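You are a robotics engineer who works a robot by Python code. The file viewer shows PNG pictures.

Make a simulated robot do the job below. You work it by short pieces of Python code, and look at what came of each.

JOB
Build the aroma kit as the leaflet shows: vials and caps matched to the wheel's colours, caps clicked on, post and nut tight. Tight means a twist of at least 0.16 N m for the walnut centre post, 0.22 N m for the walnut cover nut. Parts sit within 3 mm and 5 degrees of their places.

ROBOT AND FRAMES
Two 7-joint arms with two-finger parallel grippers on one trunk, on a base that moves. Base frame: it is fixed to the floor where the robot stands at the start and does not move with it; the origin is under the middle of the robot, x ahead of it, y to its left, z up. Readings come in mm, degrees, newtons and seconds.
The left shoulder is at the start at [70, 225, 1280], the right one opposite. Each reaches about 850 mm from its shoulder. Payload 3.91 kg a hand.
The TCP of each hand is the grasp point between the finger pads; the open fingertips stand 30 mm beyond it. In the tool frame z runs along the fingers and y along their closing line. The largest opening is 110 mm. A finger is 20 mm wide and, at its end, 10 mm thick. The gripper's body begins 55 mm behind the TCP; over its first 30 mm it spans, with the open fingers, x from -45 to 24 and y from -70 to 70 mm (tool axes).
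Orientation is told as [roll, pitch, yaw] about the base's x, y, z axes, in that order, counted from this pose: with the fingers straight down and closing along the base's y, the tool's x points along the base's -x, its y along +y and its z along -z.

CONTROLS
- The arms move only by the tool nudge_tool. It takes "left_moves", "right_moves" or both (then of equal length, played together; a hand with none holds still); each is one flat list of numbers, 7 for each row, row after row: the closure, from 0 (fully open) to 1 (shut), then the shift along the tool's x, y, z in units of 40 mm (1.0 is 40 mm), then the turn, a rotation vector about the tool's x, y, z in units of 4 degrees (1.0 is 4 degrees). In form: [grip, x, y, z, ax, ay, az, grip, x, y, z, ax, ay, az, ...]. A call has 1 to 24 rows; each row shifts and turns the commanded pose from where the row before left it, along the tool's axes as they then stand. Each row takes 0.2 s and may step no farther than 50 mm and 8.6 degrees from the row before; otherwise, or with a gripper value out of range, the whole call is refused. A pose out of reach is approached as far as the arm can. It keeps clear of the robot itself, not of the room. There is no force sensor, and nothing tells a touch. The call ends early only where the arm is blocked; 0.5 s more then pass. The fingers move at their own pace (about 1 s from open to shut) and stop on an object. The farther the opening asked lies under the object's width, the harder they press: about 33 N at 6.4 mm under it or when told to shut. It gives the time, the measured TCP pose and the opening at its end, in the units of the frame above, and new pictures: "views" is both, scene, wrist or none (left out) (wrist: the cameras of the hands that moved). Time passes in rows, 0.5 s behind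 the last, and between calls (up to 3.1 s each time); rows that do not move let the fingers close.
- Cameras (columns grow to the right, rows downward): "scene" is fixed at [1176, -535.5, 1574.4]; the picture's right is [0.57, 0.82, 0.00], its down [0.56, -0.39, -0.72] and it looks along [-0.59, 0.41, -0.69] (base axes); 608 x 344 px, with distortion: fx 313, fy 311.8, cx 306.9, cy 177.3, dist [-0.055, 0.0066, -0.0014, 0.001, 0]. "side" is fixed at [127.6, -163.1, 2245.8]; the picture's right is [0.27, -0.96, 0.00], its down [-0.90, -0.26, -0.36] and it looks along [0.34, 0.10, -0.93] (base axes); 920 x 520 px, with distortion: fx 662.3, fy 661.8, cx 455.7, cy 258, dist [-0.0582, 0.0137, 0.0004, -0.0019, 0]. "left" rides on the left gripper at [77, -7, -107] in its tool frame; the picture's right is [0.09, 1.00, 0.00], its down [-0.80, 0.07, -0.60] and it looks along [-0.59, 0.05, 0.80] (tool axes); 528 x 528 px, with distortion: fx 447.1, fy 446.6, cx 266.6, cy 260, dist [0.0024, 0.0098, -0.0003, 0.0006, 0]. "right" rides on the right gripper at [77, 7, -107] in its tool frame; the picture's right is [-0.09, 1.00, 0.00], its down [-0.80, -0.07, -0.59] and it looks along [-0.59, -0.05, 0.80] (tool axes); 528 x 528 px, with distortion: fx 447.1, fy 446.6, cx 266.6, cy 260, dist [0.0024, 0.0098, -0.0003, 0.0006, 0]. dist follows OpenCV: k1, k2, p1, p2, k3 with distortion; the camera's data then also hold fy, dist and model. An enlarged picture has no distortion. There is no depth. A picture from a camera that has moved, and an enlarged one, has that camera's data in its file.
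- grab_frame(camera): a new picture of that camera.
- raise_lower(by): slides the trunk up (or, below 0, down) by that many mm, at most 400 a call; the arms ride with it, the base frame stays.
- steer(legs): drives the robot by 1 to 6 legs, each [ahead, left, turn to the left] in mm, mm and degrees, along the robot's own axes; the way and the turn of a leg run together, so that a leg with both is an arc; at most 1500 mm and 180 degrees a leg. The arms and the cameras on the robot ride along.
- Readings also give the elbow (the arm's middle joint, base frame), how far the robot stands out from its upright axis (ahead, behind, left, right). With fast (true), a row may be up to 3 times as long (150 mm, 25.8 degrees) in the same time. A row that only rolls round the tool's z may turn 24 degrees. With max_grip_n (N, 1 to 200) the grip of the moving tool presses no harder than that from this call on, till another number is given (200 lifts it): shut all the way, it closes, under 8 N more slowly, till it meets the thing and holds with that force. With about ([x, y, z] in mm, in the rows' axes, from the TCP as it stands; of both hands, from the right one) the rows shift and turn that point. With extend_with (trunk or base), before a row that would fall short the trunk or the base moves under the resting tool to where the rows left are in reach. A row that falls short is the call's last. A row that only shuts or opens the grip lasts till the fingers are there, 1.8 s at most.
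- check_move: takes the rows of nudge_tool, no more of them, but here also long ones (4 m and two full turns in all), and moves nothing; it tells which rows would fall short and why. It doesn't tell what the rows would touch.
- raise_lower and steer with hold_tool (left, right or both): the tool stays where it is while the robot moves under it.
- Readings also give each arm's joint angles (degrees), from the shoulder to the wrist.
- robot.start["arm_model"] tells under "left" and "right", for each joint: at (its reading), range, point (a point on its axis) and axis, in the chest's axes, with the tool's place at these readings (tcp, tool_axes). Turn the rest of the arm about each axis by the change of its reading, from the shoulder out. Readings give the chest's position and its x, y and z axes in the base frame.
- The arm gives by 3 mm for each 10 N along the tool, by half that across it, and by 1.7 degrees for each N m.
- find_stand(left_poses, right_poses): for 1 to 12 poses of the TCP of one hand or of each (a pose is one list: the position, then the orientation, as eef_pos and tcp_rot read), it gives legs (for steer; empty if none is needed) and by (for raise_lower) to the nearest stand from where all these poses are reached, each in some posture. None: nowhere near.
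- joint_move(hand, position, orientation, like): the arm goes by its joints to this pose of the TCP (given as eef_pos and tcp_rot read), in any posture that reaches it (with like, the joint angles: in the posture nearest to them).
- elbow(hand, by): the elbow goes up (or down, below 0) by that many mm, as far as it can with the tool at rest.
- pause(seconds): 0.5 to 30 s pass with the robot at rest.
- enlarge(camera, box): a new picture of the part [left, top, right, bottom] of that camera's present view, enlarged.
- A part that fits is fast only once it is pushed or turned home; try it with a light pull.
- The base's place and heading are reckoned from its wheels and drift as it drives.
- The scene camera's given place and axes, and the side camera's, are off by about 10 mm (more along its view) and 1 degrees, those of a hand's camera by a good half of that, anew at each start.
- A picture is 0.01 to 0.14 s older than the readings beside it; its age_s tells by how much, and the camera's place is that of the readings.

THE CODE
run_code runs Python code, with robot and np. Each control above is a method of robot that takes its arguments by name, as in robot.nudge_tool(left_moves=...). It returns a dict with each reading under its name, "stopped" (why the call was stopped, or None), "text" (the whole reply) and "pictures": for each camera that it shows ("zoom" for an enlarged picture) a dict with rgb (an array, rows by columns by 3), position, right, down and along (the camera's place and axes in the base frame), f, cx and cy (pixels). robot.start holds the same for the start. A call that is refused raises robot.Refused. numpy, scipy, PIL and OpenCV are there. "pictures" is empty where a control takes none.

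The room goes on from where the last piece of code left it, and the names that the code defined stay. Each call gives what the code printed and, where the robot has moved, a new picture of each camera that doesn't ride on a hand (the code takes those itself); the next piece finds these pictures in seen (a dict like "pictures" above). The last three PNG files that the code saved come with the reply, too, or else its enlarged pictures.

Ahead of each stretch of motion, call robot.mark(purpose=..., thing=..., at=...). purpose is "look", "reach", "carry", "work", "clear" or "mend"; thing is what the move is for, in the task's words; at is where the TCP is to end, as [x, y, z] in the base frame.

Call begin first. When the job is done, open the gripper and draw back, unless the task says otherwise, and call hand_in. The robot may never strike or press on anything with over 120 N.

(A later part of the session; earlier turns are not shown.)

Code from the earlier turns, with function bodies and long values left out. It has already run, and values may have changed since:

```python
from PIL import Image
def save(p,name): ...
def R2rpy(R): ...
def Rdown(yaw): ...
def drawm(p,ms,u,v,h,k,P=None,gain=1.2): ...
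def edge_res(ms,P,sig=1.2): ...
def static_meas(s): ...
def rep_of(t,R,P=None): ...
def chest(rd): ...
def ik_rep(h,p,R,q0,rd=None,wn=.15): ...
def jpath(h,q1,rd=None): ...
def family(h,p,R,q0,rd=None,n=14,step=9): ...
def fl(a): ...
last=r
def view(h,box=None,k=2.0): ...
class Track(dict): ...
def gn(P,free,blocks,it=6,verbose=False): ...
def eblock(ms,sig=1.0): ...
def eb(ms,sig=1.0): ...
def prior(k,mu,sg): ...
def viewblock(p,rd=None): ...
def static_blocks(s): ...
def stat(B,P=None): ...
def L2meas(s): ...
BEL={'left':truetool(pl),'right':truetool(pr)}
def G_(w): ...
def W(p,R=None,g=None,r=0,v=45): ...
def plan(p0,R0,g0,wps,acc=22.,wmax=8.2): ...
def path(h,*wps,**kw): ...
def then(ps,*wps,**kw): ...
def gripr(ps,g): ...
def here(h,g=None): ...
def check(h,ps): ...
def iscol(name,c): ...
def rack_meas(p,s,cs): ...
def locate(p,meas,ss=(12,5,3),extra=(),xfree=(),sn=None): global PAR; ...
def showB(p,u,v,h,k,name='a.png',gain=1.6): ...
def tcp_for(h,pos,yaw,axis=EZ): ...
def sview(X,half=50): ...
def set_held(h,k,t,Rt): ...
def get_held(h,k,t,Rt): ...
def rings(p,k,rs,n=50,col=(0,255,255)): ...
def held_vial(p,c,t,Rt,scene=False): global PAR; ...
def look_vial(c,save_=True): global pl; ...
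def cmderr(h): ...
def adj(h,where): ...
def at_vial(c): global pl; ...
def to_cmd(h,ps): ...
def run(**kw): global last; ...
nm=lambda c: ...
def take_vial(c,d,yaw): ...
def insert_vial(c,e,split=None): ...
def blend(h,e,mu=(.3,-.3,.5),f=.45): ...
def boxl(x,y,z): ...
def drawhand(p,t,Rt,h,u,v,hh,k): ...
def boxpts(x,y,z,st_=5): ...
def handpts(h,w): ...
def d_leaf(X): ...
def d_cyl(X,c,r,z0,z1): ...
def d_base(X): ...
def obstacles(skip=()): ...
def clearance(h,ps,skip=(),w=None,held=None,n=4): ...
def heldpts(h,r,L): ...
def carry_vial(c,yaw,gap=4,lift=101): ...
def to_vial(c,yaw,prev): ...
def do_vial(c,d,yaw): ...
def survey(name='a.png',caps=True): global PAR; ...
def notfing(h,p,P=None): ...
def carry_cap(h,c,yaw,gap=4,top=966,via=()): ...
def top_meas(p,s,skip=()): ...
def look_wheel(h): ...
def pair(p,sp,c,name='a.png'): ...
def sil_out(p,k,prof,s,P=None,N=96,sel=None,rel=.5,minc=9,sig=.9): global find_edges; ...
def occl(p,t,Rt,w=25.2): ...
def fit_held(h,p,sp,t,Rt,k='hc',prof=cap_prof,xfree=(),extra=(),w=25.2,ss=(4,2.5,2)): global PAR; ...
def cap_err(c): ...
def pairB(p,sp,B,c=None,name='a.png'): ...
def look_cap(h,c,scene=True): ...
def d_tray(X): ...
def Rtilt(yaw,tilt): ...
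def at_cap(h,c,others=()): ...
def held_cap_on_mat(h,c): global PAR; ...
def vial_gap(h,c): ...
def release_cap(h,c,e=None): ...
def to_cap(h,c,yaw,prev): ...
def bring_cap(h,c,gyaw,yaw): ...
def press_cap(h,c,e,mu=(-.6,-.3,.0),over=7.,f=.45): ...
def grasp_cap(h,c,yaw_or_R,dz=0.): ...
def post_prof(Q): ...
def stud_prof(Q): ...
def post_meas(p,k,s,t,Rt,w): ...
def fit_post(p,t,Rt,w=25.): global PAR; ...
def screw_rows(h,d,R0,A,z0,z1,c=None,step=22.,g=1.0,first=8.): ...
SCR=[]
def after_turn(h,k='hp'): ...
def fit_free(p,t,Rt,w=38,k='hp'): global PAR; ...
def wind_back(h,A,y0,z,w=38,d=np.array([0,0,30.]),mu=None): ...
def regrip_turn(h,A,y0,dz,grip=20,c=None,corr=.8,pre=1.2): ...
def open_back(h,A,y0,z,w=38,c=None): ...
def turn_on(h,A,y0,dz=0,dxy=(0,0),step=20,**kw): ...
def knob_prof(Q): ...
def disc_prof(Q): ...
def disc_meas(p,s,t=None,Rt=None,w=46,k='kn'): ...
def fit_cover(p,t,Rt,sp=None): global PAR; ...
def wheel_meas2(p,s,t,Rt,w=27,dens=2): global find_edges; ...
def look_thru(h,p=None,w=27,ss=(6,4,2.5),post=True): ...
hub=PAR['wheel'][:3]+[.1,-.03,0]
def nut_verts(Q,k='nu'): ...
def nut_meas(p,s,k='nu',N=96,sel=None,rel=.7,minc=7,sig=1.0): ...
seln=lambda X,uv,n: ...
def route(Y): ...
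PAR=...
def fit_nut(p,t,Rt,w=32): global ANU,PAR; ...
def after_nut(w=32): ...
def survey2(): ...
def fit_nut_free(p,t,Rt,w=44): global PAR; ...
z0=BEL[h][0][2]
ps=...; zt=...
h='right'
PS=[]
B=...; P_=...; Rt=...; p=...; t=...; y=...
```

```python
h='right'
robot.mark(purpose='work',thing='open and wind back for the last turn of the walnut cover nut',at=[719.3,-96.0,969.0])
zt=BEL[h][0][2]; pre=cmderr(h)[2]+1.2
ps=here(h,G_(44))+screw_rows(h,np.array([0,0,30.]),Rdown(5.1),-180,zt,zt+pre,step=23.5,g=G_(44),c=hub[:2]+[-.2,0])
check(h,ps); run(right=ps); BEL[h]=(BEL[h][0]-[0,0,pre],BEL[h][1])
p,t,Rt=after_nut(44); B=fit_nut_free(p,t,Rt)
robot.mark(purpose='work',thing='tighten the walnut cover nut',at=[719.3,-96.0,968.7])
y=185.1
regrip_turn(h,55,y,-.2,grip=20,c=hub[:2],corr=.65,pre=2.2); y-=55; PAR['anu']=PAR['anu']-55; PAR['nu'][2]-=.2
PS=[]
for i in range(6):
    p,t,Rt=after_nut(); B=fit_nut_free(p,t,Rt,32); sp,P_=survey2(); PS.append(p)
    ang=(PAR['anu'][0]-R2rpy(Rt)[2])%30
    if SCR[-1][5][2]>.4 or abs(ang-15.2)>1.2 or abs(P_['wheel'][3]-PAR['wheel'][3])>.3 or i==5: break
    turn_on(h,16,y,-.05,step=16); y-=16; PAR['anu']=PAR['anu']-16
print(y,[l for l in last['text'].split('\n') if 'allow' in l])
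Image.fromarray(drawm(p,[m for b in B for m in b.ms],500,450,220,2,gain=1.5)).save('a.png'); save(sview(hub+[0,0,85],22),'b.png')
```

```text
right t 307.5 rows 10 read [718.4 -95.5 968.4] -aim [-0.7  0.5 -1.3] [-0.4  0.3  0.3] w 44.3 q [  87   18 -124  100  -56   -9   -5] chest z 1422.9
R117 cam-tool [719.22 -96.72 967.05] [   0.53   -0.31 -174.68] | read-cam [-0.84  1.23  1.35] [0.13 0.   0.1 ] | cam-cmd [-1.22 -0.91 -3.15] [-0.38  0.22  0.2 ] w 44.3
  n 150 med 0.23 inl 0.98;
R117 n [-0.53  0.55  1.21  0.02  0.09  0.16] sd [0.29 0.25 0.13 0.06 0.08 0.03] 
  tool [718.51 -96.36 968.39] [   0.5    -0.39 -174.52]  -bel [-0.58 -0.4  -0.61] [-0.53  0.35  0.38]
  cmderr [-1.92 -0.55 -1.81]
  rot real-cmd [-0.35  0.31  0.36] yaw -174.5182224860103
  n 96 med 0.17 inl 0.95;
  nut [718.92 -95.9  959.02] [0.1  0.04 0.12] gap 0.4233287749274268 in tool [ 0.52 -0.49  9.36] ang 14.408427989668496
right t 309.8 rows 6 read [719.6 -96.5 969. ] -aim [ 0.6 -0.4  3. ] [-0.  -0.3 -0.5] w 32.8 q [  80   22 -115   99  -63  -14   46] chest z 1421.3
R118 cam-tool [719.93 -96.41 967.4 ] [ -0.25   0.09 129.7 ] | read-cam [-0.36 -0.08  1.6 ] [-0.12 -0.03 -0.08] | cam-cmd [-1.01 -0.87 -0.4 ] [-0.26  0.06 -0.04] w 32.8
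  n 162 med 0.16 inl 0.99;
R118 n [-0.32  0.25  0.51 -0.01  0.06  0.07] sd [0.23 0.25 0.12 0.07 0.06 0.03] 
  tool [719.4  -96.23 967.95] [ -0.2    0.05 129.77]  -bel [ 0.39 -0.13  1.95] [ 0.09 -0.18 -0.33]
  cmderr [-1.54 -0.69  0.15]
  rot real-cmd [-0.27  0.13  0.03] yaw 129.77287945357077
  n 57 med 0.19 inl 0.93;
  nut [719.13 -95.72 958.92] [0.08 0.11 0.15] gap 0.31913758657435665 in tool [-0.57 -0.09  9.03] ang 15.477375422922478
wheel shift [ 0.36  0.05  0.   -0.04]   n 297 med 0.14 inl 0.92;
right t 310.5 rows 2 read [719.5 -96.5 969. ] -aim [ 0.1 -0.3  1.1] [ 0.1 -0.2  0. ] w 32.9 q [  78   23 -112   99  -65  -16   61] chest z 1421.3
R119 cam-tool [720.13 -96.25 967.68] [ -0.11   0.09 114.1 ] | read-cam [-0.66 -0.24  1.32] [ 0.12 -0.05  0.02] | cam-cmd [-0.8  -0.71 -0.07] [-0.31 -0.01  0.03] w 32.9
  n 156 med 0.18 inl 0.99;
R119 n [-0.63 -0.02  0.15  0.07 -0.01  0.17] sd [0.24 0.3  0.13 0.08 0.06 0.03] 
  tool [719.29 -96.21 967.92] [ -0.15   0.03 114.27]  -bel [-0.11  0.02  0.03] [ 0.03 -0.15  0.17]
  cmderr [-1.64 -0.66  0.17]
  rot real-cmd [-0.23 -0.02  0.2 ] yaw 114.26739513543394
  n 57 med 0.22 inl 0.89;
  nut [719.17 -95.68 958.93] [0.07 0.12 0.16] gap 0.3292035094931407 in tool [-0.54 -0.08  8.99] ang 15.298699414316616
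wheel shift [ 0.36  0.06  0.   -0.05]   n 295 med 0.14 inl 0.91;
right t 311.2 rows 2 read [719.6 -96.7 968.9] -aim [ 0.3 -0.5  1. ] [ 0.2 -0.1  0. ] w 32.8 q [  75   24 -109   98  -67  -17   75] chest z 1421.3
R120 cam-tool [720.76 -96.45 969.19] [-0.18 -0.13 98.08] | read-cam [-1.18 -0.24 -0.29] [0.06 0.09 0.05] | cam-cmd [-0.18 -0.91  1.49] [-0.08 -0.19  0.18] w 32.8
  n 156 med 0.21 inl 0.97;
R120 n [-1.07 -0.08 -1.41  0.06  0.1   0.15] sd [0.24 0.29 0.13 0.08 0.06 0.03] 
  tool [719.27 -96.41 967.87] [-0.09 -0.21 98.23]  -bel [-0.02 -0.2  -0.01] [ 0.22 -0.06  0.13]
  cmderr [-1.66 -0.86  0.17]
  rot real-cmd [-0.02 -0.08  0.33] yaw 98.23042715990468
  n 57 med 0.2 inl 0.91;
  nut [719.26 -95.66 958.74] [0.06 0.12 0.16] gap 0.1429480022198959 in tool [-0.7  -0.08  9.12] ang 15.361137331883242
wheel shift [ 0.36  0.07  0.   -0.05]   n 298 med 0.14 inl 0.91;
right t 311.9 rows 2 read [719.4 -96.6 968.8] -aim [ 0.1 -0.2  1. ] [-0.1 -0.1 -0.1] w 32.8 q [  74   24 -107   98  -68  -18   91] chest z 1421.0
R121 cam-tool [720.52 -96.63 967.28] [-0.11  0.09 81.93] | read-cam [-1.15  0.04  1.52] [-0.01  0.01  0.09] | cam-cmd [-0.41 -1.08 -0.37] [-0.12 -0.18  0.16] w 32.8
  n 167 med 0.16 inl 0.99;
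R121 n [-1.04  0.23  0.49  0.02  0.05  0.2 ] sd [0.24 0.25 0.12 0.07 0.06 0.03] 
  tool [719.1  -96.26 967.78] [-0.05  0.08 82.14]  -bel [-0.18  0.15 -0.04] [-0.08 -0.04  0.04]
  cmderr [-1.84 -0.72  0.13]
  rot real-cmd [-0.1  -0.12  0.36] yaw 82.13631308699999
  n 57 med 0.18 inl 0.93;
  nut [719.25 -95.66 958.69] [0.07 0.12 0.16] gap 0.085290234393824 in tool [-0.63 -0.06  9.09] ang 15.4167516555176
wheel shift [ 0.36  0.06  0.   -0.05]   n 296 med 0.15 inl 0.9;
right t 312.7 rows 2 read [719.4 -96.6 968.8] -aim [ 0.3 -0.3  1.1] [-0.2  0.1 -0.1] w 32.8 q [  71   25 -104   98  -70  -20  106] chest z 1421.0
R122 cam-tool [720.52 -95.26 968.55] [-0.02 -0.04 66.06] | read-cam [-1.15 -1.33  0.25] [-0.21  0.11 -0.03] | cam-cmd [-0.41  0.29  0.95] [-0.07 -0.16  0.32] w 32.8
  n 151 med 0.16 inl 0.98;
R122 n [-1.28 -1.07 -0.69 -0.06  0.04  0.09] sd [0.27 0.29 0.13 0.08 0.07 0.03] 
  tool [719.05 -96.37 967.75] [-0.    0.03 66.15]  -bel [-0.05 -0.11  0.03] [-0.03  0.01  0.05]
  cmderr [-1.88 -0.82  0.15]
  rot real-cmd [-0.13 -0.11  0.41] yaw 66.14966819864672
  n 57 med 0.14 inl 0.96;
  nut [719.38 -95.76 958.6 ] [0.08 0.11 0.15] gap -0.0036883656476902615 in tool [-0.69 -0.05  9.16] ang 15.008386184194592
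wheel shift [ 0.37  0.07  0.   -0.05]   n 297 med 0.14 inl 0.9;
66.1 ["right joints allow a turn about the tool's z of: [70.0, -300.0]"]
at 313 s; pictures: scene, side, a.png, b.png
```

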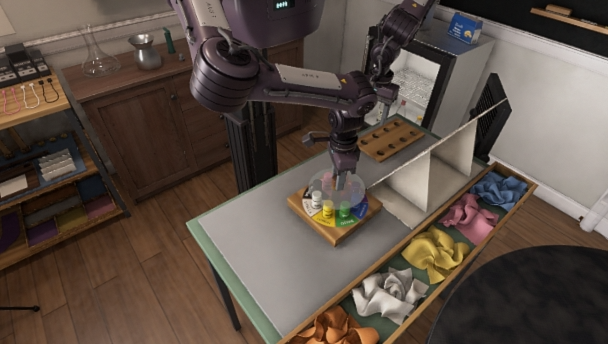

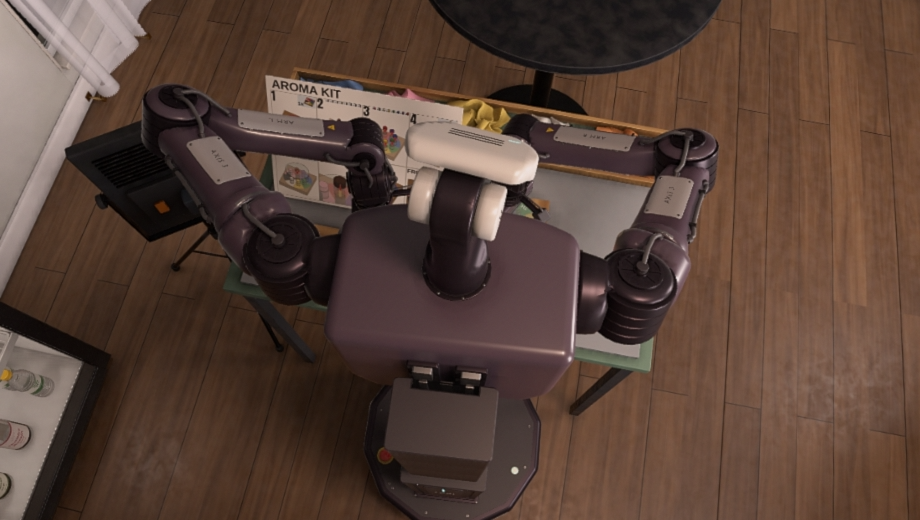

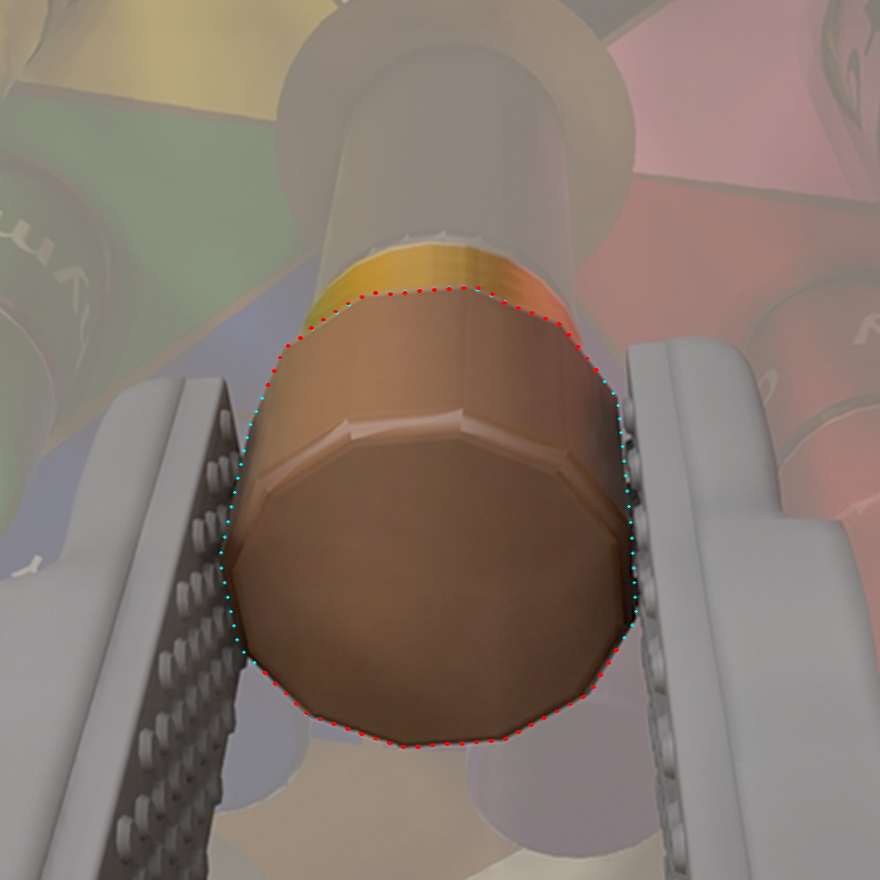

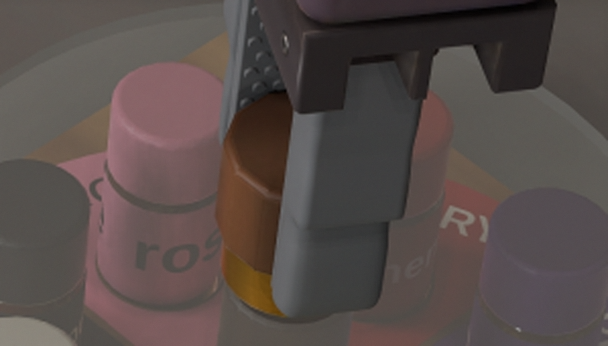

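```python
h='right'
for i in range(4):
    turn_on(h,14,y,-.05,step=16); y-=14; PAR['anu']=PAR['anu']-14
    p,t,Rt=after_nut(); B=fit_nut_free(p,t,Rt,32); sp,P_=survey2(); PS.append(p)
    ang=(PAR['anu'][0]-R2rpy(Rt)[2])%30
    if SCR[-1][5][2]>.7 or abs(ang-15.2)>1.2 or abs(P_['wheel'][3]-PAR['wheel'][3])>.3: break
print(y,[l for l in last['text'].split('\n') if 'allow' in l])
Image.fromarray(drawm(p,[m for b in B for m in b.ms],500,450,220,2,gain=1.5)).save('a.png'); save(sview(hub+[0,0,85],22),'b.png')
```

```text
right t 313.4 rows 2 read [719.3 -96.5 968.7] -aim [ 0.2 -0.1  1. ] [-0.1  0.2 -0.3] w 32.8 q [  70   25 -103   97  -71  -20  119] chest z 1420.7
R123 cam-tool [720.27 -97.59 968.08] [-0.03  0.08 51.84] | read-cam [-1.    1.1   0.62] [-0.01  0.18 -0.01] | cam-cmd [-0.66 -2.05  0.53] [-0.22 -0.09  0.15] w 32.8
  n 153 med 0.18 inl 0.99;
R123 n [-1.08  1.15 -0.39  0.04  0.08  0.08] sd [0.26 0.26 0.13 0.07 0.07 0.03] 
  tool [718.96 -96.27 967.65] [ 0.06  0.1  51.92]  -bel [-0.09  0.1  -0.06] [-0.05  0.11 -0.18]
  cmderr [-1.98 -0.72  0.1 ]
  rot real-cmd [-0.18 -0.01  0.23] yaw 51.91961195620413
  n 57 med 0.21 inl 0.98;
  nut [719.52 -95.66 958.34] [0.09 0.09 0.15] gap -0.2596800201856695 in tool [-0.84 -0.07  9.3 ] ang 15.446597543656026
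wheel shift [ 0.37  0.07  0.   -0.05]   n 298 med 0.15 inl 0.9;
right t 314.2 rows 2 read [719.3 -96.4 968.7] -aim [ 0.3 -0.1  1.1] [0.  0.1 0. ] w 32.8 q [  68   25 -100   97  -73  -22  132] chest z 1420.1
R124 cam-tool [719.72 -95.97 967.35] [ 0.02  0.03 38.11] | read-cam [-0.45 -0.42  1.35] [0.02 0.1  0.02] | cam-cmd [-1.21 -0.43 -0.15] [-0.18  0.03  0.24] w 32.8
  n 163 med 0.19 inl 0.99;
R124 n [-0.62 -0.52  0.3   0.05  0.04  0.12] sd [0.25 0.24 0.12 0.06 0.07 0.03] 
  tool [718.93 -96.25 967.62] [ 0.08  0.03 38.23]  -bel [-0.03  0.01  0.03] [0.05 0.08 0.13]
  cmderr [-2.   -0.71  0.12]
  rot real-cmd [-0.13  0.07  0.36] yaw 38.22594897642942
  n 57 med 0.21 inl 0.95;
  nut [719.58 -95.79 958.37] [0.1  0.08 0.15] gap -0.23108302288926552 in tool [-0.8  -0.05  9.25] ang 15.218561295950849
wheel shift [ 0.39  0.06  0.   -0.05]   n 304 med 0.15 inl 0.9;
right t 314.9 rows 2 read [719.3 -96.4 968.6] -aim [ 0.3 -0.1  1. ] [ 0.1  0.3 -0.3] w 32.8 q [ 66  26 -98  97 -74 -23 145] chest z 1420.1
R125 cam-tool [720.16 -96.7  968.49] [ 0.29  0.12 23.87] | read-cam [-0.88  0.31  0.11] [-0.11  0.04 -0.04] | cam-cmd [-0.78 -1.16  1.04] [0.08 0.3  0.13] w 32.8
  n 157 med 0.2 inl 0.98;
R125 n [-1.19  0.08 -0.88  0.02 -0.02  0.23] sd [0.3  0.24 0.13 0.06 0.08 0.03] 
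  tool [718.92 -96.25 967.65] [ 0.3   0.09 24.1 ]  -bel [-0.02  0.    0.08] [0.23 0.2  0.  ]
  cmderr [-2.02 -0.71  0.2 ]
  rot real-cmd [0.1  0.28 0.36] yaw 24.103564723787493
  n 57 med 0.25 inl 0.96;
  nut [719.55 -95.91 958.4 ] [0.11 0.07 0.15] gap -0.1959583599521011 in tool [-0.73  0.    9.25] ang 15.237896738750464
wheel shift [ 0.4   0.07  0.   -0.05]   n 300 med 0.14 inl 0.9;
right t 315.8 rows 2 read [719.1 -96.1 968.6] -aim [0.2 0.2 1. ] [-0.   0.1  0. ] w 32.8 q [ 66  26 -96  97 -75 -24 159] chest z 1420.1
R126 cam-tool [720.04 -95.19 967.61] [-0.06  0.06 10.09] | read-cam [-0.96 -0.89  0.99] [0.05 0.05 0.04] | cam-cmd [-0.9   0.35  0.21] [0.04 0.33 0.35] w 32.8
  n 151 med 0.23 inl 0.98;
R126 n [-1.31 -1.01 -0.08  0.09 -0.04  0.05] sd [0.29 0.25 0.13 0.06 0.08 0.03] 
  tool [718.79 -95.95 967.59] [ 0.03  0.01 10.14]  -bel [-0.13  0.3  -0.02] [0.02 0.02 0.04]
  cmderr [-2.15 -0.41  0.19]
  rot real-cmd [0.13 0.29 0.4 ] yaw 10.138485937748177
  n 57 med 0.17 inl 0.89;
  nut [719.52 -95.88 958.4 ] [0.11 0.06 0.15] gap -0.20400730399910572 in tool [-0.74 -0.06  9.19] ang 15.367243590598605
wheel shift [ 0.41  0.07  0.   -0.05]   n 300 med 0.15 inl 0.9;
10.099999999999994 ["right joints allow a turn about the tool's z of: [10.0, -350.0]"]
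at 316 s; pictures: scene, side, a.png, b.png
```

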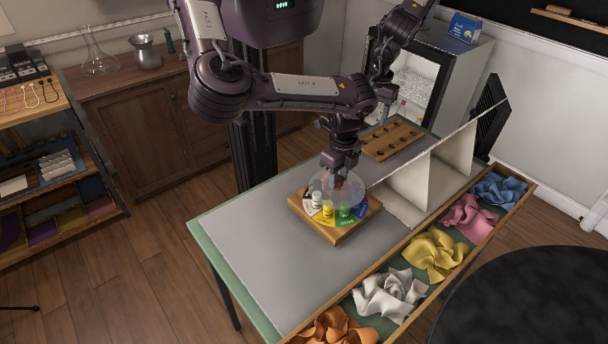

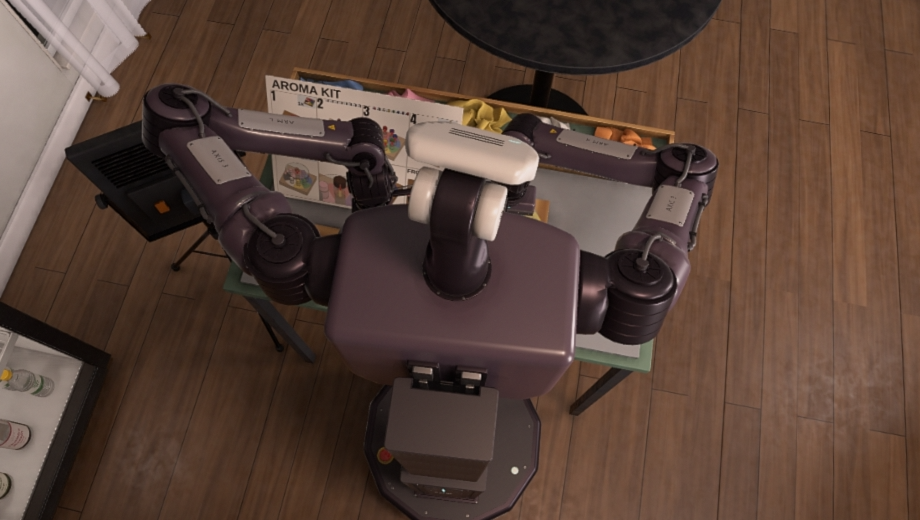

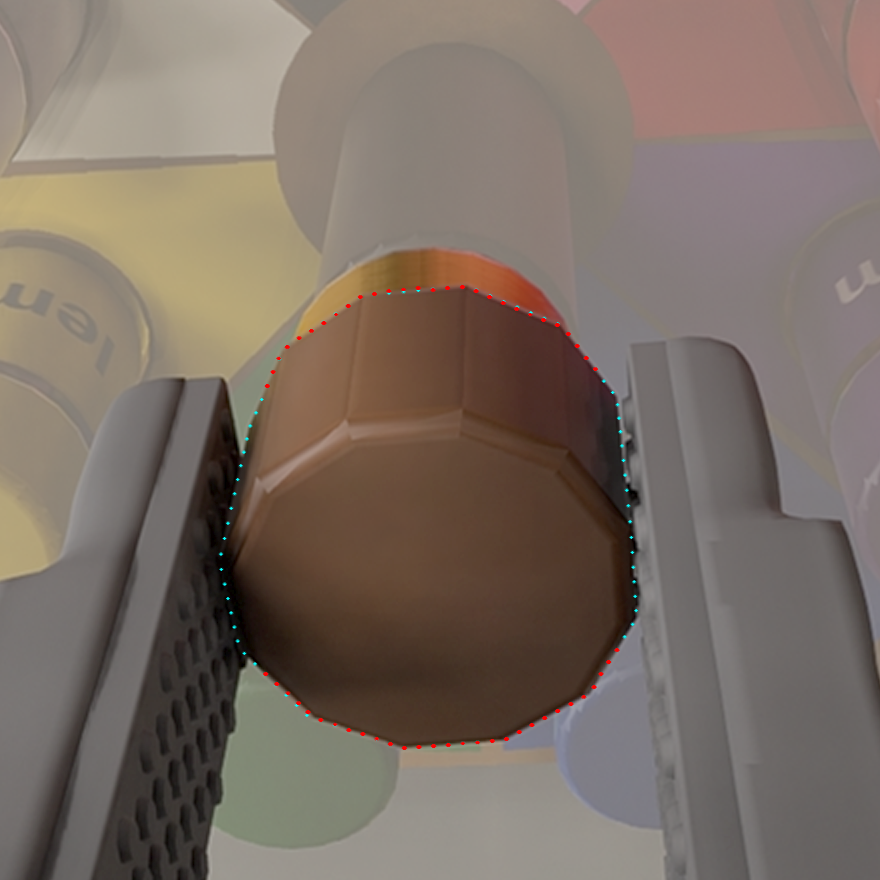

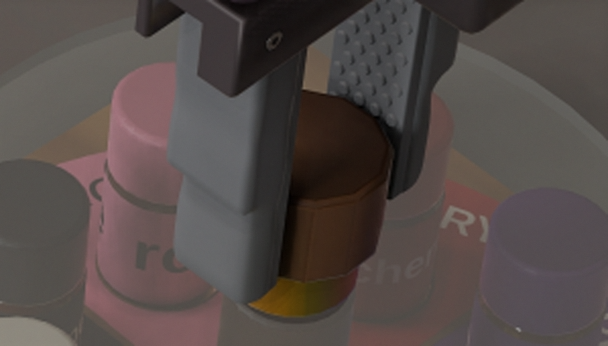

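```python
h='right'
robot.mark(purpose='work',thing='open and wind back for the last turn of the walnut cover nut',at=[719.3,-96.0,968.2])
y0=R2rpy(BEL[h][1])[2]; zt=BEL[h][0][2]
run(right=here(h,G_(44))); BEL[h]=(BEL[h][0]-[0,0,1.5],BEL[h][1])
p,t,Rt=after_nut(44); B=fit_nut_free(p,t,Rt); print('spring-back',y0-R2rpy(Rt)[2])
ps=screw_rows(h,np.array([0,0,30.]),Rdown(10.0),-330,t[2],968.3,step=23.5,g=G_(44),c=hub[:2]+[-.3,0.1])
check(h,ps); run(right=ps)
p,t,Rt=after_nut(44); B=fit_nut_free(p,t,Rt)
s2=sview(hub+[0,0,75],14); save(s2,'b.png')
Image.fromarray(drawm(p,[m for b in B for m in b.ms],500,450,220,2,gain=1.5)).save('a.png')
```

```text
right t 316.9 rows 1 read [720.9 -97.  965.3] -aim [ 2.1 -1.  -2.3] [-0.5 -0.3 -0.2] w 44.2 q [ 65  26 -97  96 -75 -24 159] chest z 1421.1
R127 cam-tool [720.06 -95.23 965.78] [-0.37 -0.26  9.82] | read-cam [ 0.82 -1.76 -0.48] [-0.13  0.03  0.11] | cam-cmd [-0.88  0.31 -1.62] [-0.22 -0.04  0.08] w 44.2
  n 153 med 0.22 inl 0.99;
R127 n [-0.22 -1.36 -0.31  0.01 -0.08  0.08] sd [0.29 0.24 0.13 0.06 0.08 0.03] 
  tool [719.97 -96.46 965.58] [-0.38 -0.33  9.9 ]  -bel [ 1.19 -0.5  -0.5 ] [-0.34 -0.41 -0.24]
  cmderr [-0.96 -0.91 -1.81]
  rot real-cmd [-0.21 -0.12  0.16] yaw 9.897222184903104
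  n 96 med 0.13 inl 0.94;
  nut [719.47 -96.   958.48] [0.1  0.04 0.12] gap -0.11873841148610609 in tool [0.46 0.58 7.1 ] ang 15.423216342298929
spring-back 0.2412637528450734
right t 320.5 rows 16 read [719.7 -94.6 969.6] -aim [0.7 1.3 1.3] [-0.1  0.3  0.1] w 44.2 q [  93   14 -131  101  -49   -5 -155] chest z 1420.9
R128 cam-tool [719.2  -94.61 967.49] [ -0.12   0.16 -19.82] | read-cam [0.48 0.02 2.11] [-0.06  0.06 -0.05] | cam-cmd [-0.74  0.33 -2.63] [-0.27  0.08  0.34] w 44.2
  n 164 med 0.17 inl 0.99;
R128 n [-0.04 -0.1   1.13 -0.   -0.03  0.01] sd [0.25 0.26 0.13 0.06 0.07 0.03] 
  tool [719.23 -94.7  968.66] [ -0.12   0.13 -19.81]  -bel [0.25 1.15 0.36] [-0.07  0.16  0.19]
  cmderr [-0.72  0.24 -1.45]
  rot real-cmd [-0.28  0.04  0.35] yaw -19.809379018844158
  n 96 med 0.17 inl 0.98;
  nut [719.5  -96.14 958.29] [0.09 0.06 0.13] gap -0.30812484441878496 in tool [-0.77 -1.24 10.37] ang 14.901469080343986
at 320 s; pictures: scene, side, b.png, a.png
```

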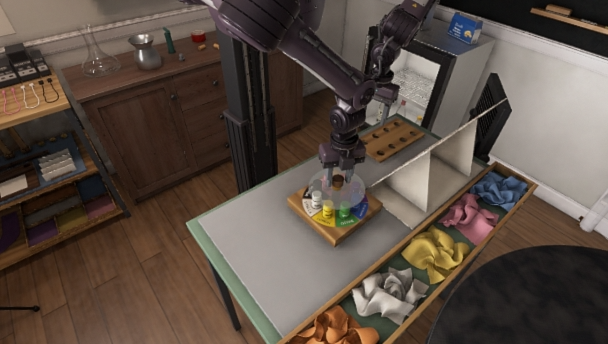

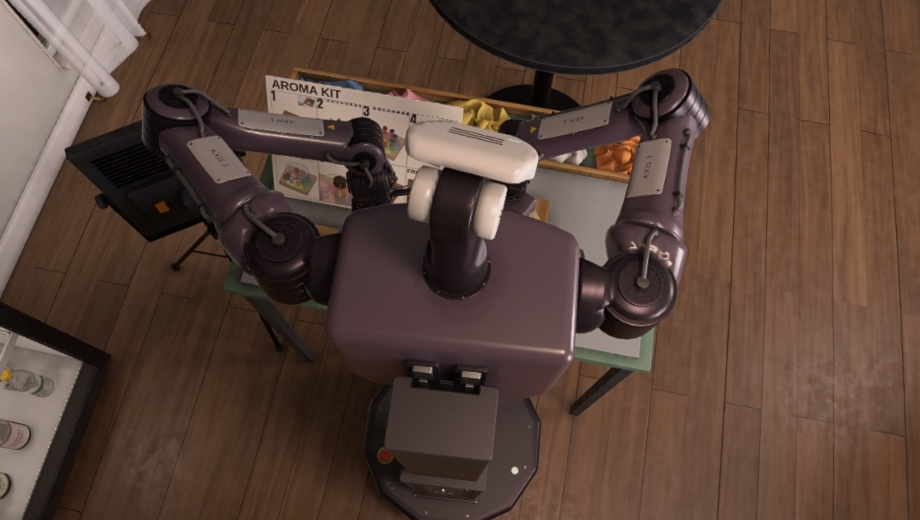

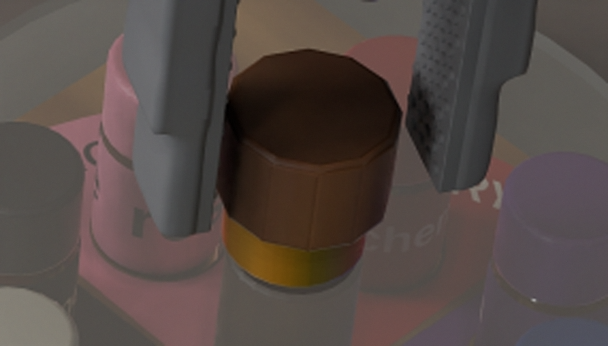

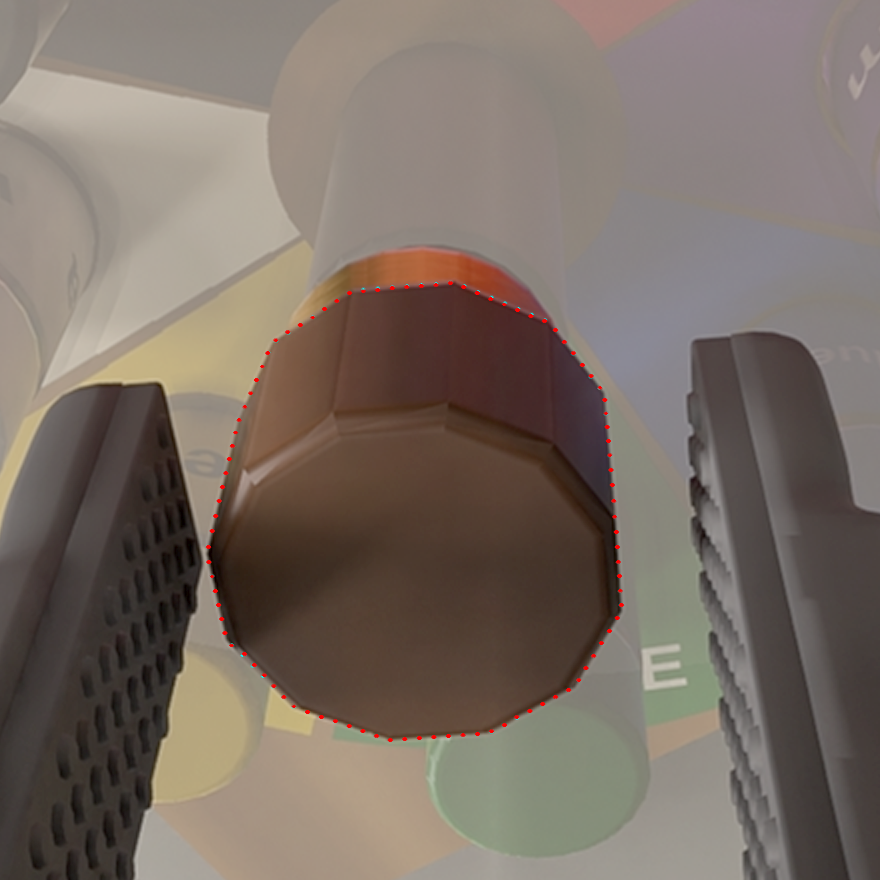

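```python
h='right'
robot.mark(purpose='work',thing='tighten the walnut cover nut',at=[719.3,-96.0,968.0])
y=340.
regrip_turn(h,115,y,-.4,grip=12,c=hub[:2],corr=.65,pre=1.5); y-=115; PAR['anu']=PAR['anu']-115; PAR['nu'][2]-=.4
def nut_state():
    global p,t,Rt,B,sp,P_
    p,t,Rt=after_nut(); B=fit_nut_free(p,t,Rt,32); sp,P_=survey2(); PS.append(p)
    ang=(PAR['anu'][0]-R2rpy(Rt)[2])%30
    return SCR[-1][5][2]>.62 or abs(ang-15.2)>1.2 or abs(P_['wheel'][3]-PAR['wheel'][3])>.3
if not nut_state():
    turn_on(h,115,y,-.4,step=22); y-=115; PAR['anu']=PAR['anu']-115; PAR['nu'][2]-=.4
    nut_state()
print(y,[l for l in last['text'].split('\n') if 'allow' in l])
Image.fromarray(drawm(p,[m for b in B for m in b.ms],500,450,220,2,gain=1.5)).save('a.png'); save(sview(hub+[0,0,85],22),'b.png')
```

```text
right t 323.9 rows 9 read [720.3 -96.4 969.2] -aim [ 1.  -0.9  2.4] [ 0.1 -0.  -0.5] w 32.8 q [  78   23 -112   99  -65  -15  -50] chest z 1418.5
R129 cam-tool [720.29 -95.17 968.37] [  -0.15    0.03 -135.46] | read-cam [-0.01 -1.23  0.83] [ 0.02 -0.08 -0.01] | cam-cmd [0.31 0.59 0.16] [-0.15  0.13 -0.11] w 32.8
  n 162 med 0.2 inl 1.0;
R129 n [-0.77 -0.38  0.44 -0.06  0.03  0.09] sd [0.26 0.25 0.13 0.06 0.07 0.03] 
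  tool [719.54 -95.75 968.89] [  -0.12   -0.03 -135.37]  -bel [ 0.28 -0.24  2.13] [ 0.07  0.11 -0.37]
  cmderr [-0.44  0.    0.68]
  rot real-cmd [-0.21  0.16 -0.02] yaw -135.37325553073458
  n 58 med 0.42 inl 0.91;
  nut [718.95 -96.21 957.95] [0.11 0.09 0.16] gap -0.6514011634092185 in tool [-0.74 -0.07 10.95] ang 16.568222877809944
wheel shift [ 0.41  0.08  0.   -0.05]   n 299 med 0.15 inl 0.91;
225.0 ["right joints allow a turn about the tool's z of: [230.0, -140.0]"]
at 324 s; pictures: scene, side, a.png, b.png
```

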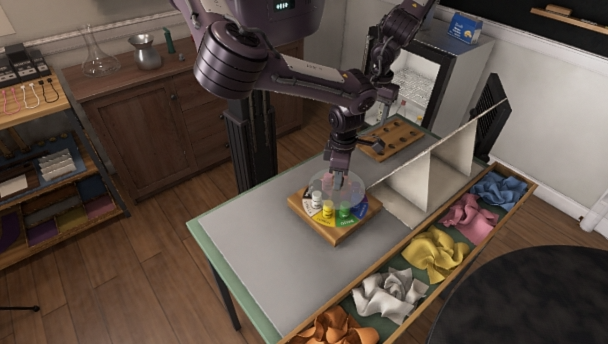

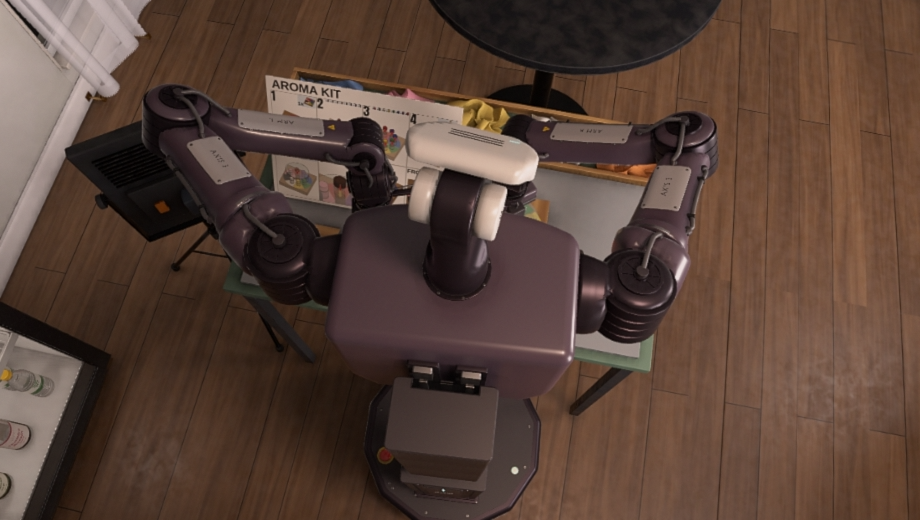

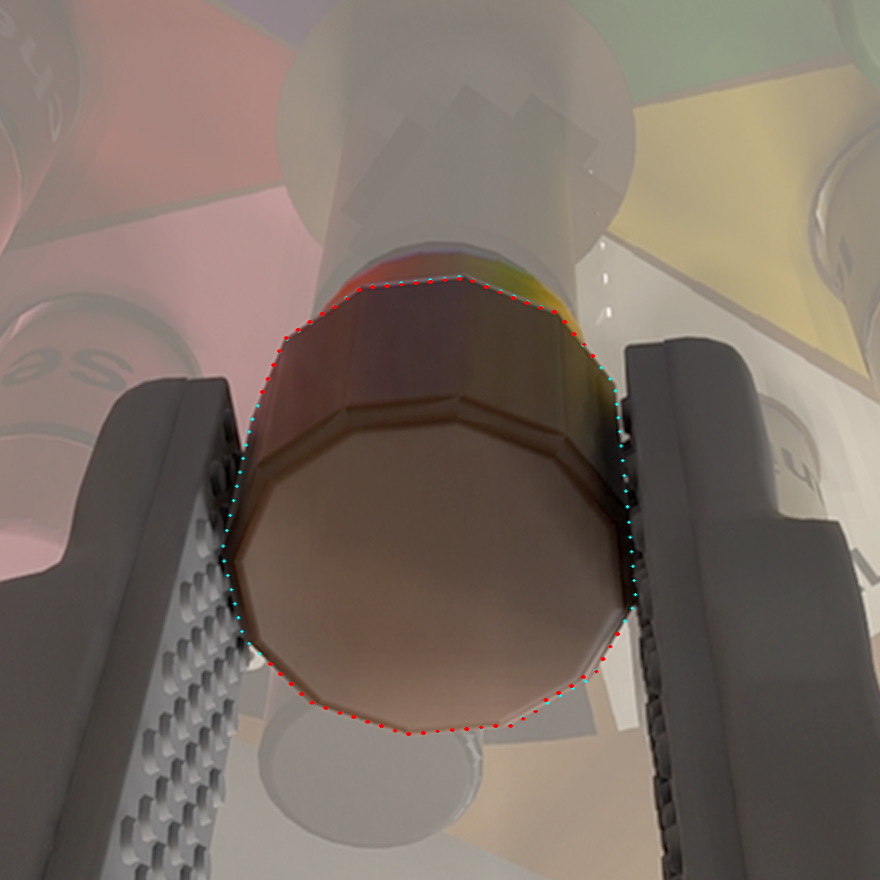

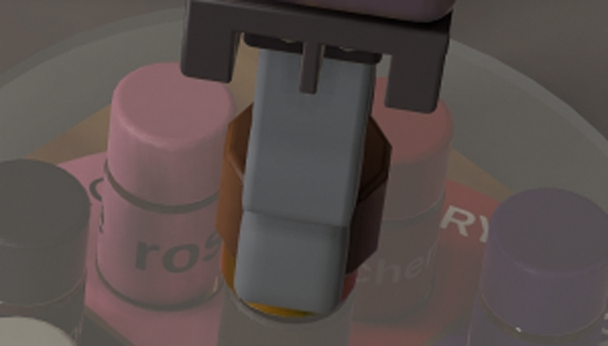

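```python
h='right'
def nut_state():
    global p,t,Rt,B,sp,P_
    p,t,Rt=after_nut(); B=fit_nut_free(p,t,Rt,32); sp,P_=survey2(); PS.append(p)
    ang=(PAR['anu'][0]-R2rpy(Rt)[2])%30
    return SCR[-1][5][2]>.65 or abs(ang-15.4)>2.2 or abs(P_['wheel'][3]-PAR['wheel'][3])>.3
for A in(120,25,25,25):
    turn_on(h,A,y,-A/290,step=22); y-=A; PAR['anu']=PAR['anu']-A; PAR['nu'][2]-=A/290
    if nut_state(): break
print(y,[l for l in last['text'].split('\n') if 'allow' in l])
Image.fromarray(drawm(p,[m for b in B for m in b.ms],500,450,220,2,gain=1.5)).save('a.png'); save(sview(hub+[0,0,85],22),'b.png')
```

```text
right t 325.8 rows 7 read [720.1 -96.8 968.8] -aim [ 0.5 -1.   0.3] [ 0.1 -0.2  0. ] w 32.8 q [  70   25 -101   98  -72  -21   66] chest z 1418.3
R130 cam-tool [719.23 -95.41 967.19] [ -0.1    0.01 105.03] | read-cam [ 0.84 -1.38  1.61] [ 0.03 -0.09 -0.  ] | cam-cmd [-0.75  0.35 -0.61] [-0.19  0.05  0.  ] w 32.8
  n 158 med 0.21 inl 0.97;
R130 n [ 0.21 -0.82  1.12  0.06 -0.    0.14] sd [0.24 0.3  0.13 0.08 0.06 0.03] 
  tool [719.23 -96.14 968.4 ] [ -0.12  -0.05 105.17]  -bel [-0.31 -0.39 -0.08] [ 0.08 -0.1   0.17]
  cmderr [-0.75 -0.39  0.6 ]
  rot real-cmd [-0.13  0.05  0.15] yaw 105.16989596197207
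  n 58 med 0.16 inl 0.9;
  nut [719.17 -95.56 957.62] [0.07 0.12 0.16] gap -0.984291973007771 in tool [-0.57 -0.07 10.78] ang 16.67720347754812
wheel shift [ 0.4   0.09  0.   -0.05]   n 299 med 0.15 inl 0.91;
right t 326.7 rows 3 read [720.8 -96.2 970.3] -aim [ 1.5 -0.1  2. ] [-0.  -0.1 -0.1] w 32.8 q [  69   25 -101   97  -72  -21   90] chest z 1421.1
R131 cam-tool [720.08 -95.7  968.36] [-0.15 -0.04 80.08] | read-cam [ 0.69 -0.49  1.94] [-0.03  0.06 -0.15] | cam-cmd [0.1  0.06 0.65] [-0.12 -0.11  0.22] w 32.8
  n 166 med 0.17 inl 1.0;
R131 n [-0.87 -0.56 -0.15  0.03  0.05  0.  ] sd [0.24 0.25 0.12 0.07 0.06 0.03] 
  tool [719.1  -96.2  968.22] [-0.09 -0.06 80.08]  -bel [-0.13 -0.06 -0.09] [ 0.04 -0.1   0.08]
  cmderr [-0.88 -0.45  0.51]
  rot real-cmd [-0.09 -0.05  0.23] yaw 80.0801090861393
  n 58 med 0.17 inl 0.91;
  nut [719.28 -95.6  957.45] [0.07 0.12 0.15] gap -1.1470251620841054 in tool [-0.62 -0.06 10.77] ang 16.836732847042185
wheel shift [ 0.4   0.1   0.   -0.06]   n 303 med 0.15 inl 0.91;
right t 327.7 rows 3 read [721.2 -95.6 967. ] -aim [ 2.1  0.6 -1.1] [-0.2  0.2  0.1] w 33.3 q [  69   25 -101   97  -72  -21  115] chest z 1420.9
R132 cam-tool [719.37 -95.26 967.4 ] [ 0.08  0.13 55.07] | read-cam [ 1.8  -0.34 -0.4 ] [-0.18  0.03  0.05] | cam-cmd [-0.6   0.5  -0.23] [-0.16  0.09  0.3 ] w 33.3
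  n 156 med 0.17 inl 1.0;
R132 n [-0.05 -0.74  0.07  0.01 -0.04  0.14] sd [0.25 0.27 0.12 0.07 0.07 0.03] 
  tool [719.25 -95.85 967.52] [ 0.05  0.1  55.22]  -bel [ 0.15  0.36 -0.62] [-0.06  0.1   0.22]
  cmderr [-0.73 -0.09 -0.11]
  rot real-cmd [-0.15  0.05  0.44] yaw 55.215953011013056
  n 58 med 0.12 inl 0.98;
  nut [719.46 -95.65 957.32] [0.09 0.09 0.15] gap -1.2847647952153238 in tool [-0.3  -0.06 10.21] ang 21.880273967855373
wheel shift [ 0.41  0.1   0.   -0.05]   n 300 med 0.15 inl 0.91;
55.0 ["right joints allow a turn about the tool's z of: [60.0, -310.0]"]
at 328 s; pictures: scene, side, a.png, b.png
```

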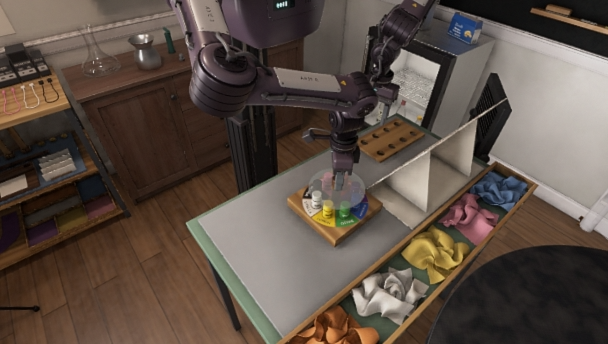

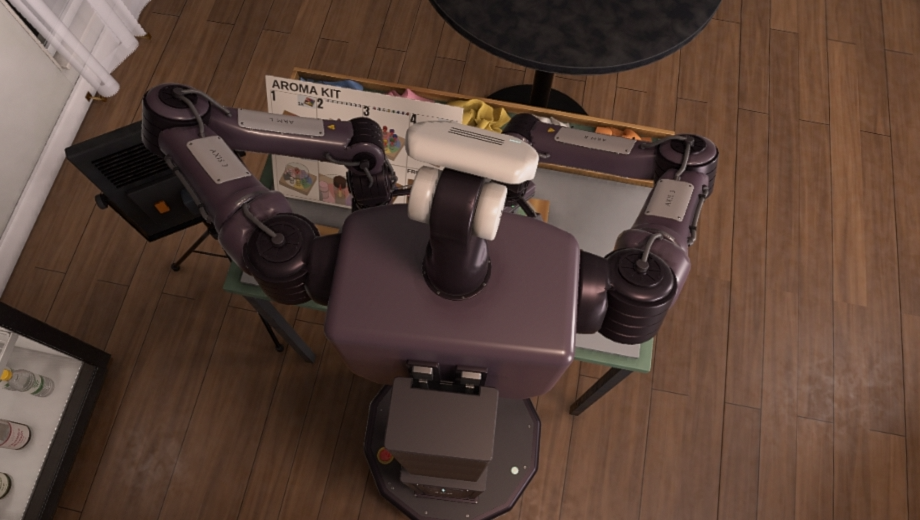

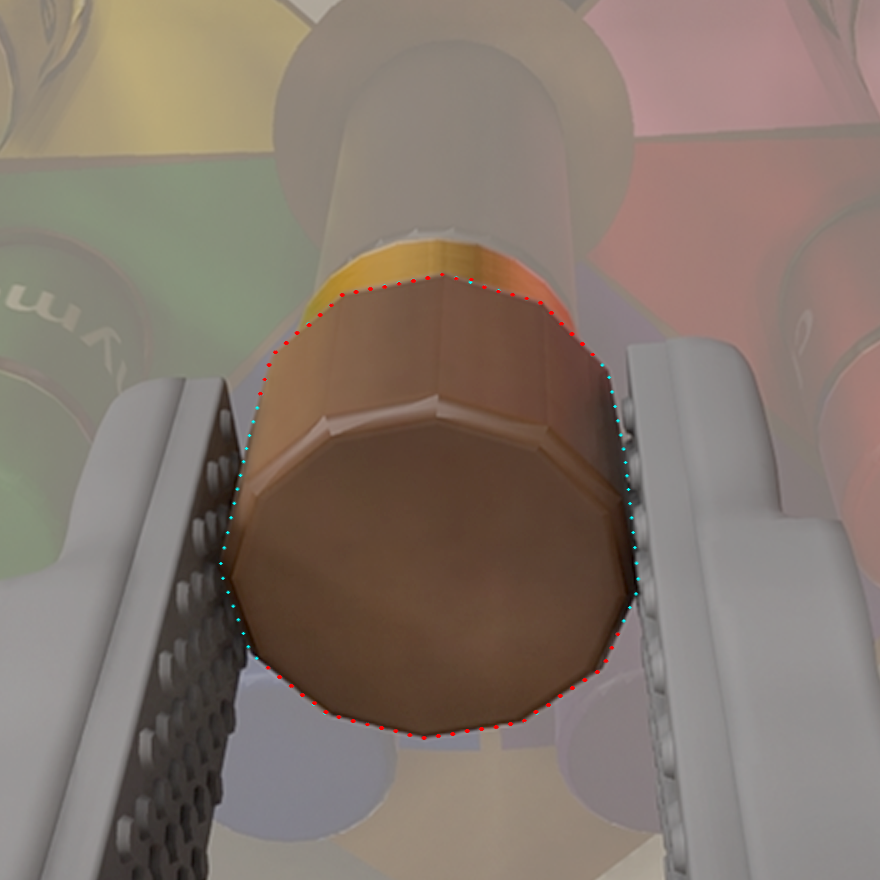

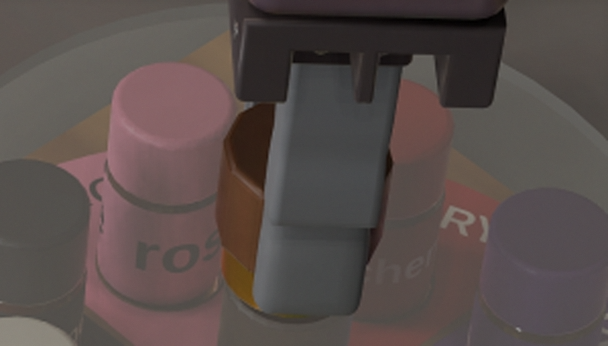

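```python
h='right'
p0,R0=BEL[h]
ps=[(p0,R0,1.0),(p0,R0,1.0)]+screw_rows(h,np.array([0,0,30.]),R0,15,p0[2],p0[2]-.8,c=p0[:2])
a0=PAR['anu'][0]
run(right=ps,max_grip_n=24); y-=15; PAR['anu']=PAR['anu']-8
nut_state(); print('nut turned',a0-PAR['anu'][0])
Image.fromarray(drawm(p,[m for b in B for m in b.ms],500,450,220,2,gain=1.5)).save('a.png'); save(sp,'b.png')
```

```text
right t 328.8 rows 4 read [720.9 -95.8 966.8] -aim [1.6 0.  0.1] [0.  0.  0.4] w 33.3 q [ 67  26 -98  97 -74 -23 129] chest z 1420.3
R133 cam-tool [720.31 -95.96 967.58] [ 0.05  0.   40.48] | read-cam [ 0.57  0.16 -0.78] [-0.03  0.11  0.15] | cam-cmd [ 0.27 -0.22  0.75] [-0.08 -0.03  0.71] w 33.3
  n 161 med 0.21 inl 0.99;
R133 n [-1.08 -0.44 -0.13 -0.01  0.07  0.18] sd [0.26 0.24 0.12 0.06 0.07 0.03] 
  tool [718.96 -96.18 967.36] [ 0.09  0.06 40.66]  -bel [-0.35 -0.35  0.64] [ 0.06 -0.01  0.45]
  cmderr [-1.08 -0.44  0.53]
  rot real-cmd [-0.09  0.04  0.89] yaw 40.661565658535906
  n 65 med 0.13 inl 0.98;
  nut [719.48 -95.8  957.27] [0.1  0.07 0.14] gap -1.3323590686954958 in tool [-0.66 -0.07 10.09] ang 25.45676848786252
wheel shift [ 0.41  0.09  0.   -0.06]   n 299 med 0.15 inl 0.9;
nut turned 10.977892832469934
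at 329 s; pictures: scene, side, a.png, b.png
```

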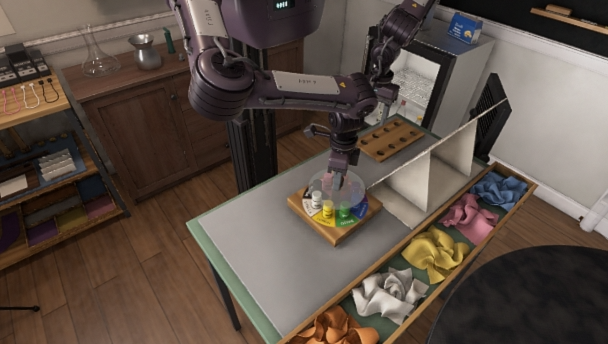

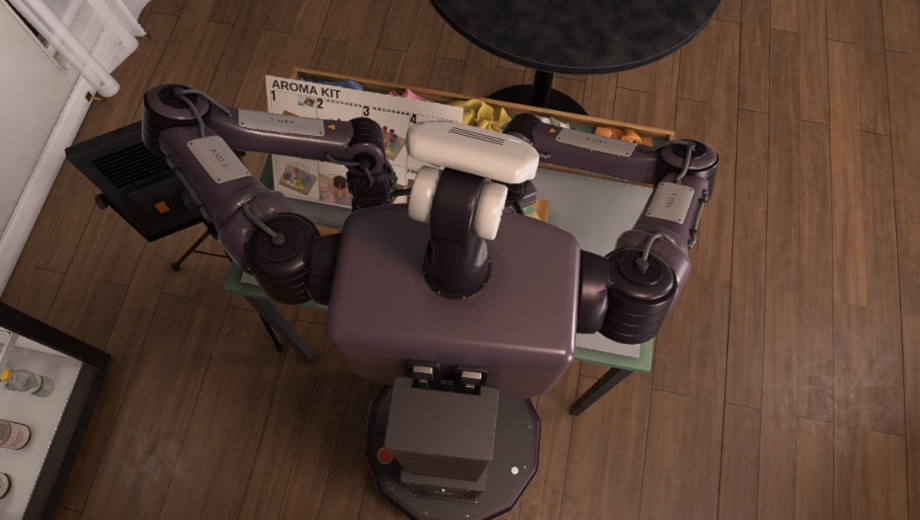

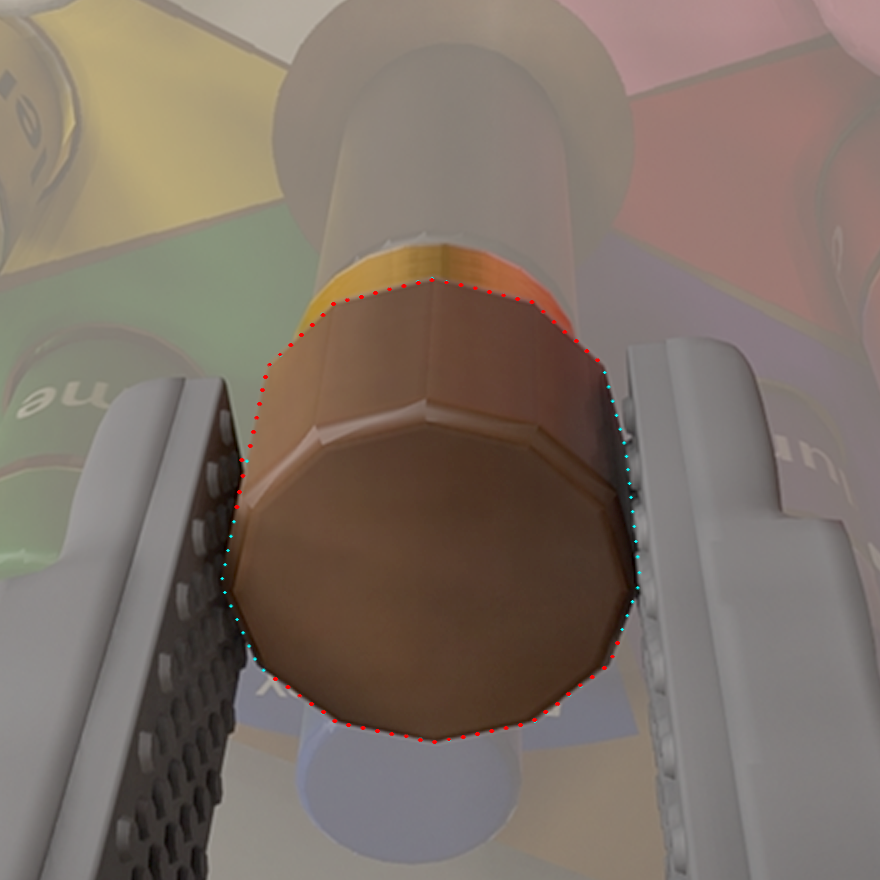

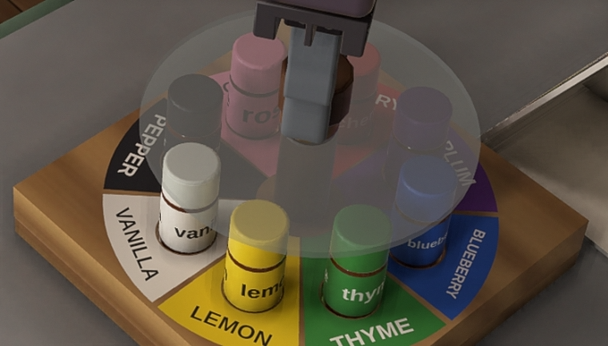

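```python
h='right'
y0=R2rpy(BEL[h][1])[2]; a0=PAR['anu'][0]
robot.mark(purpose='clear',thing='let go of the walnut cover nut',at=[719.3,-96.0,966.0])
run(right=here(h,G_(56)),max_grip_n=200); BEL[h]=(BEL[h][0]-[0,0,1.7],BEL[h][1])
p,t,Rt=after_nut(56); B=fit_nut_free(p,t,Rt,56); sb=y0-R2rpy(Rt)[2]; print('spring-back',sb,'-> N m',sb/1.7,'nut turned back',PAR['anu'][0]-a0)
save(p,'a.png')
```

```text
right t 330.0 rows 1 read [719.6 -97.3 965.9] -aim [ 0.6 -1.1 -1.5] [-0.1  0.1 -0.7] w 56.5 q [ 67  26 -98  97 -74 -23 129] chest z 1420.3
R134 cam-tool [718.6  -95.86 966.7 ] [ 0.11  0.13 39.9 ] | read-cam [ 0.97 -1.43 -0.8 ] [-0.05  0.04  0.02] | cam-cmd [-1.44 -0.12 -0.13] [-0.12  0.11  0.13] w 56.5
  n 176 med 0.22 inl 0.94;
R134 n [-0.07 -0.7  -0.88  0.   -0.01  0.1 ] sd [0.25 0.26 0.12 0.06 0.06 0.03] 
  tool [718.48 -96.43 965.84] [ 0.1   0.12 40.01]  -bel [-0.48 -0.25  0.17] [-0.03  0.06 -0.66]
  cmderr [-1.56 -0.69 -0.99]
  rot real-cmd [-0.12  0.09  0.23] yaw 40.005552741990364
  n 96 med 0.17 inl 0.99;
  nut [719.44 -95.82 957.39] [0.09 0.06 0.12] gap -1.2139585236946004 in tool [-1.15 -0.16  8.45] ang 25.853288244394207
spring-back 0.6560129165455422 -> N m 0.38588995090914247 nut turned back -0.25949316001378975
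at 330 s; pictures: scene, side, a.png
```

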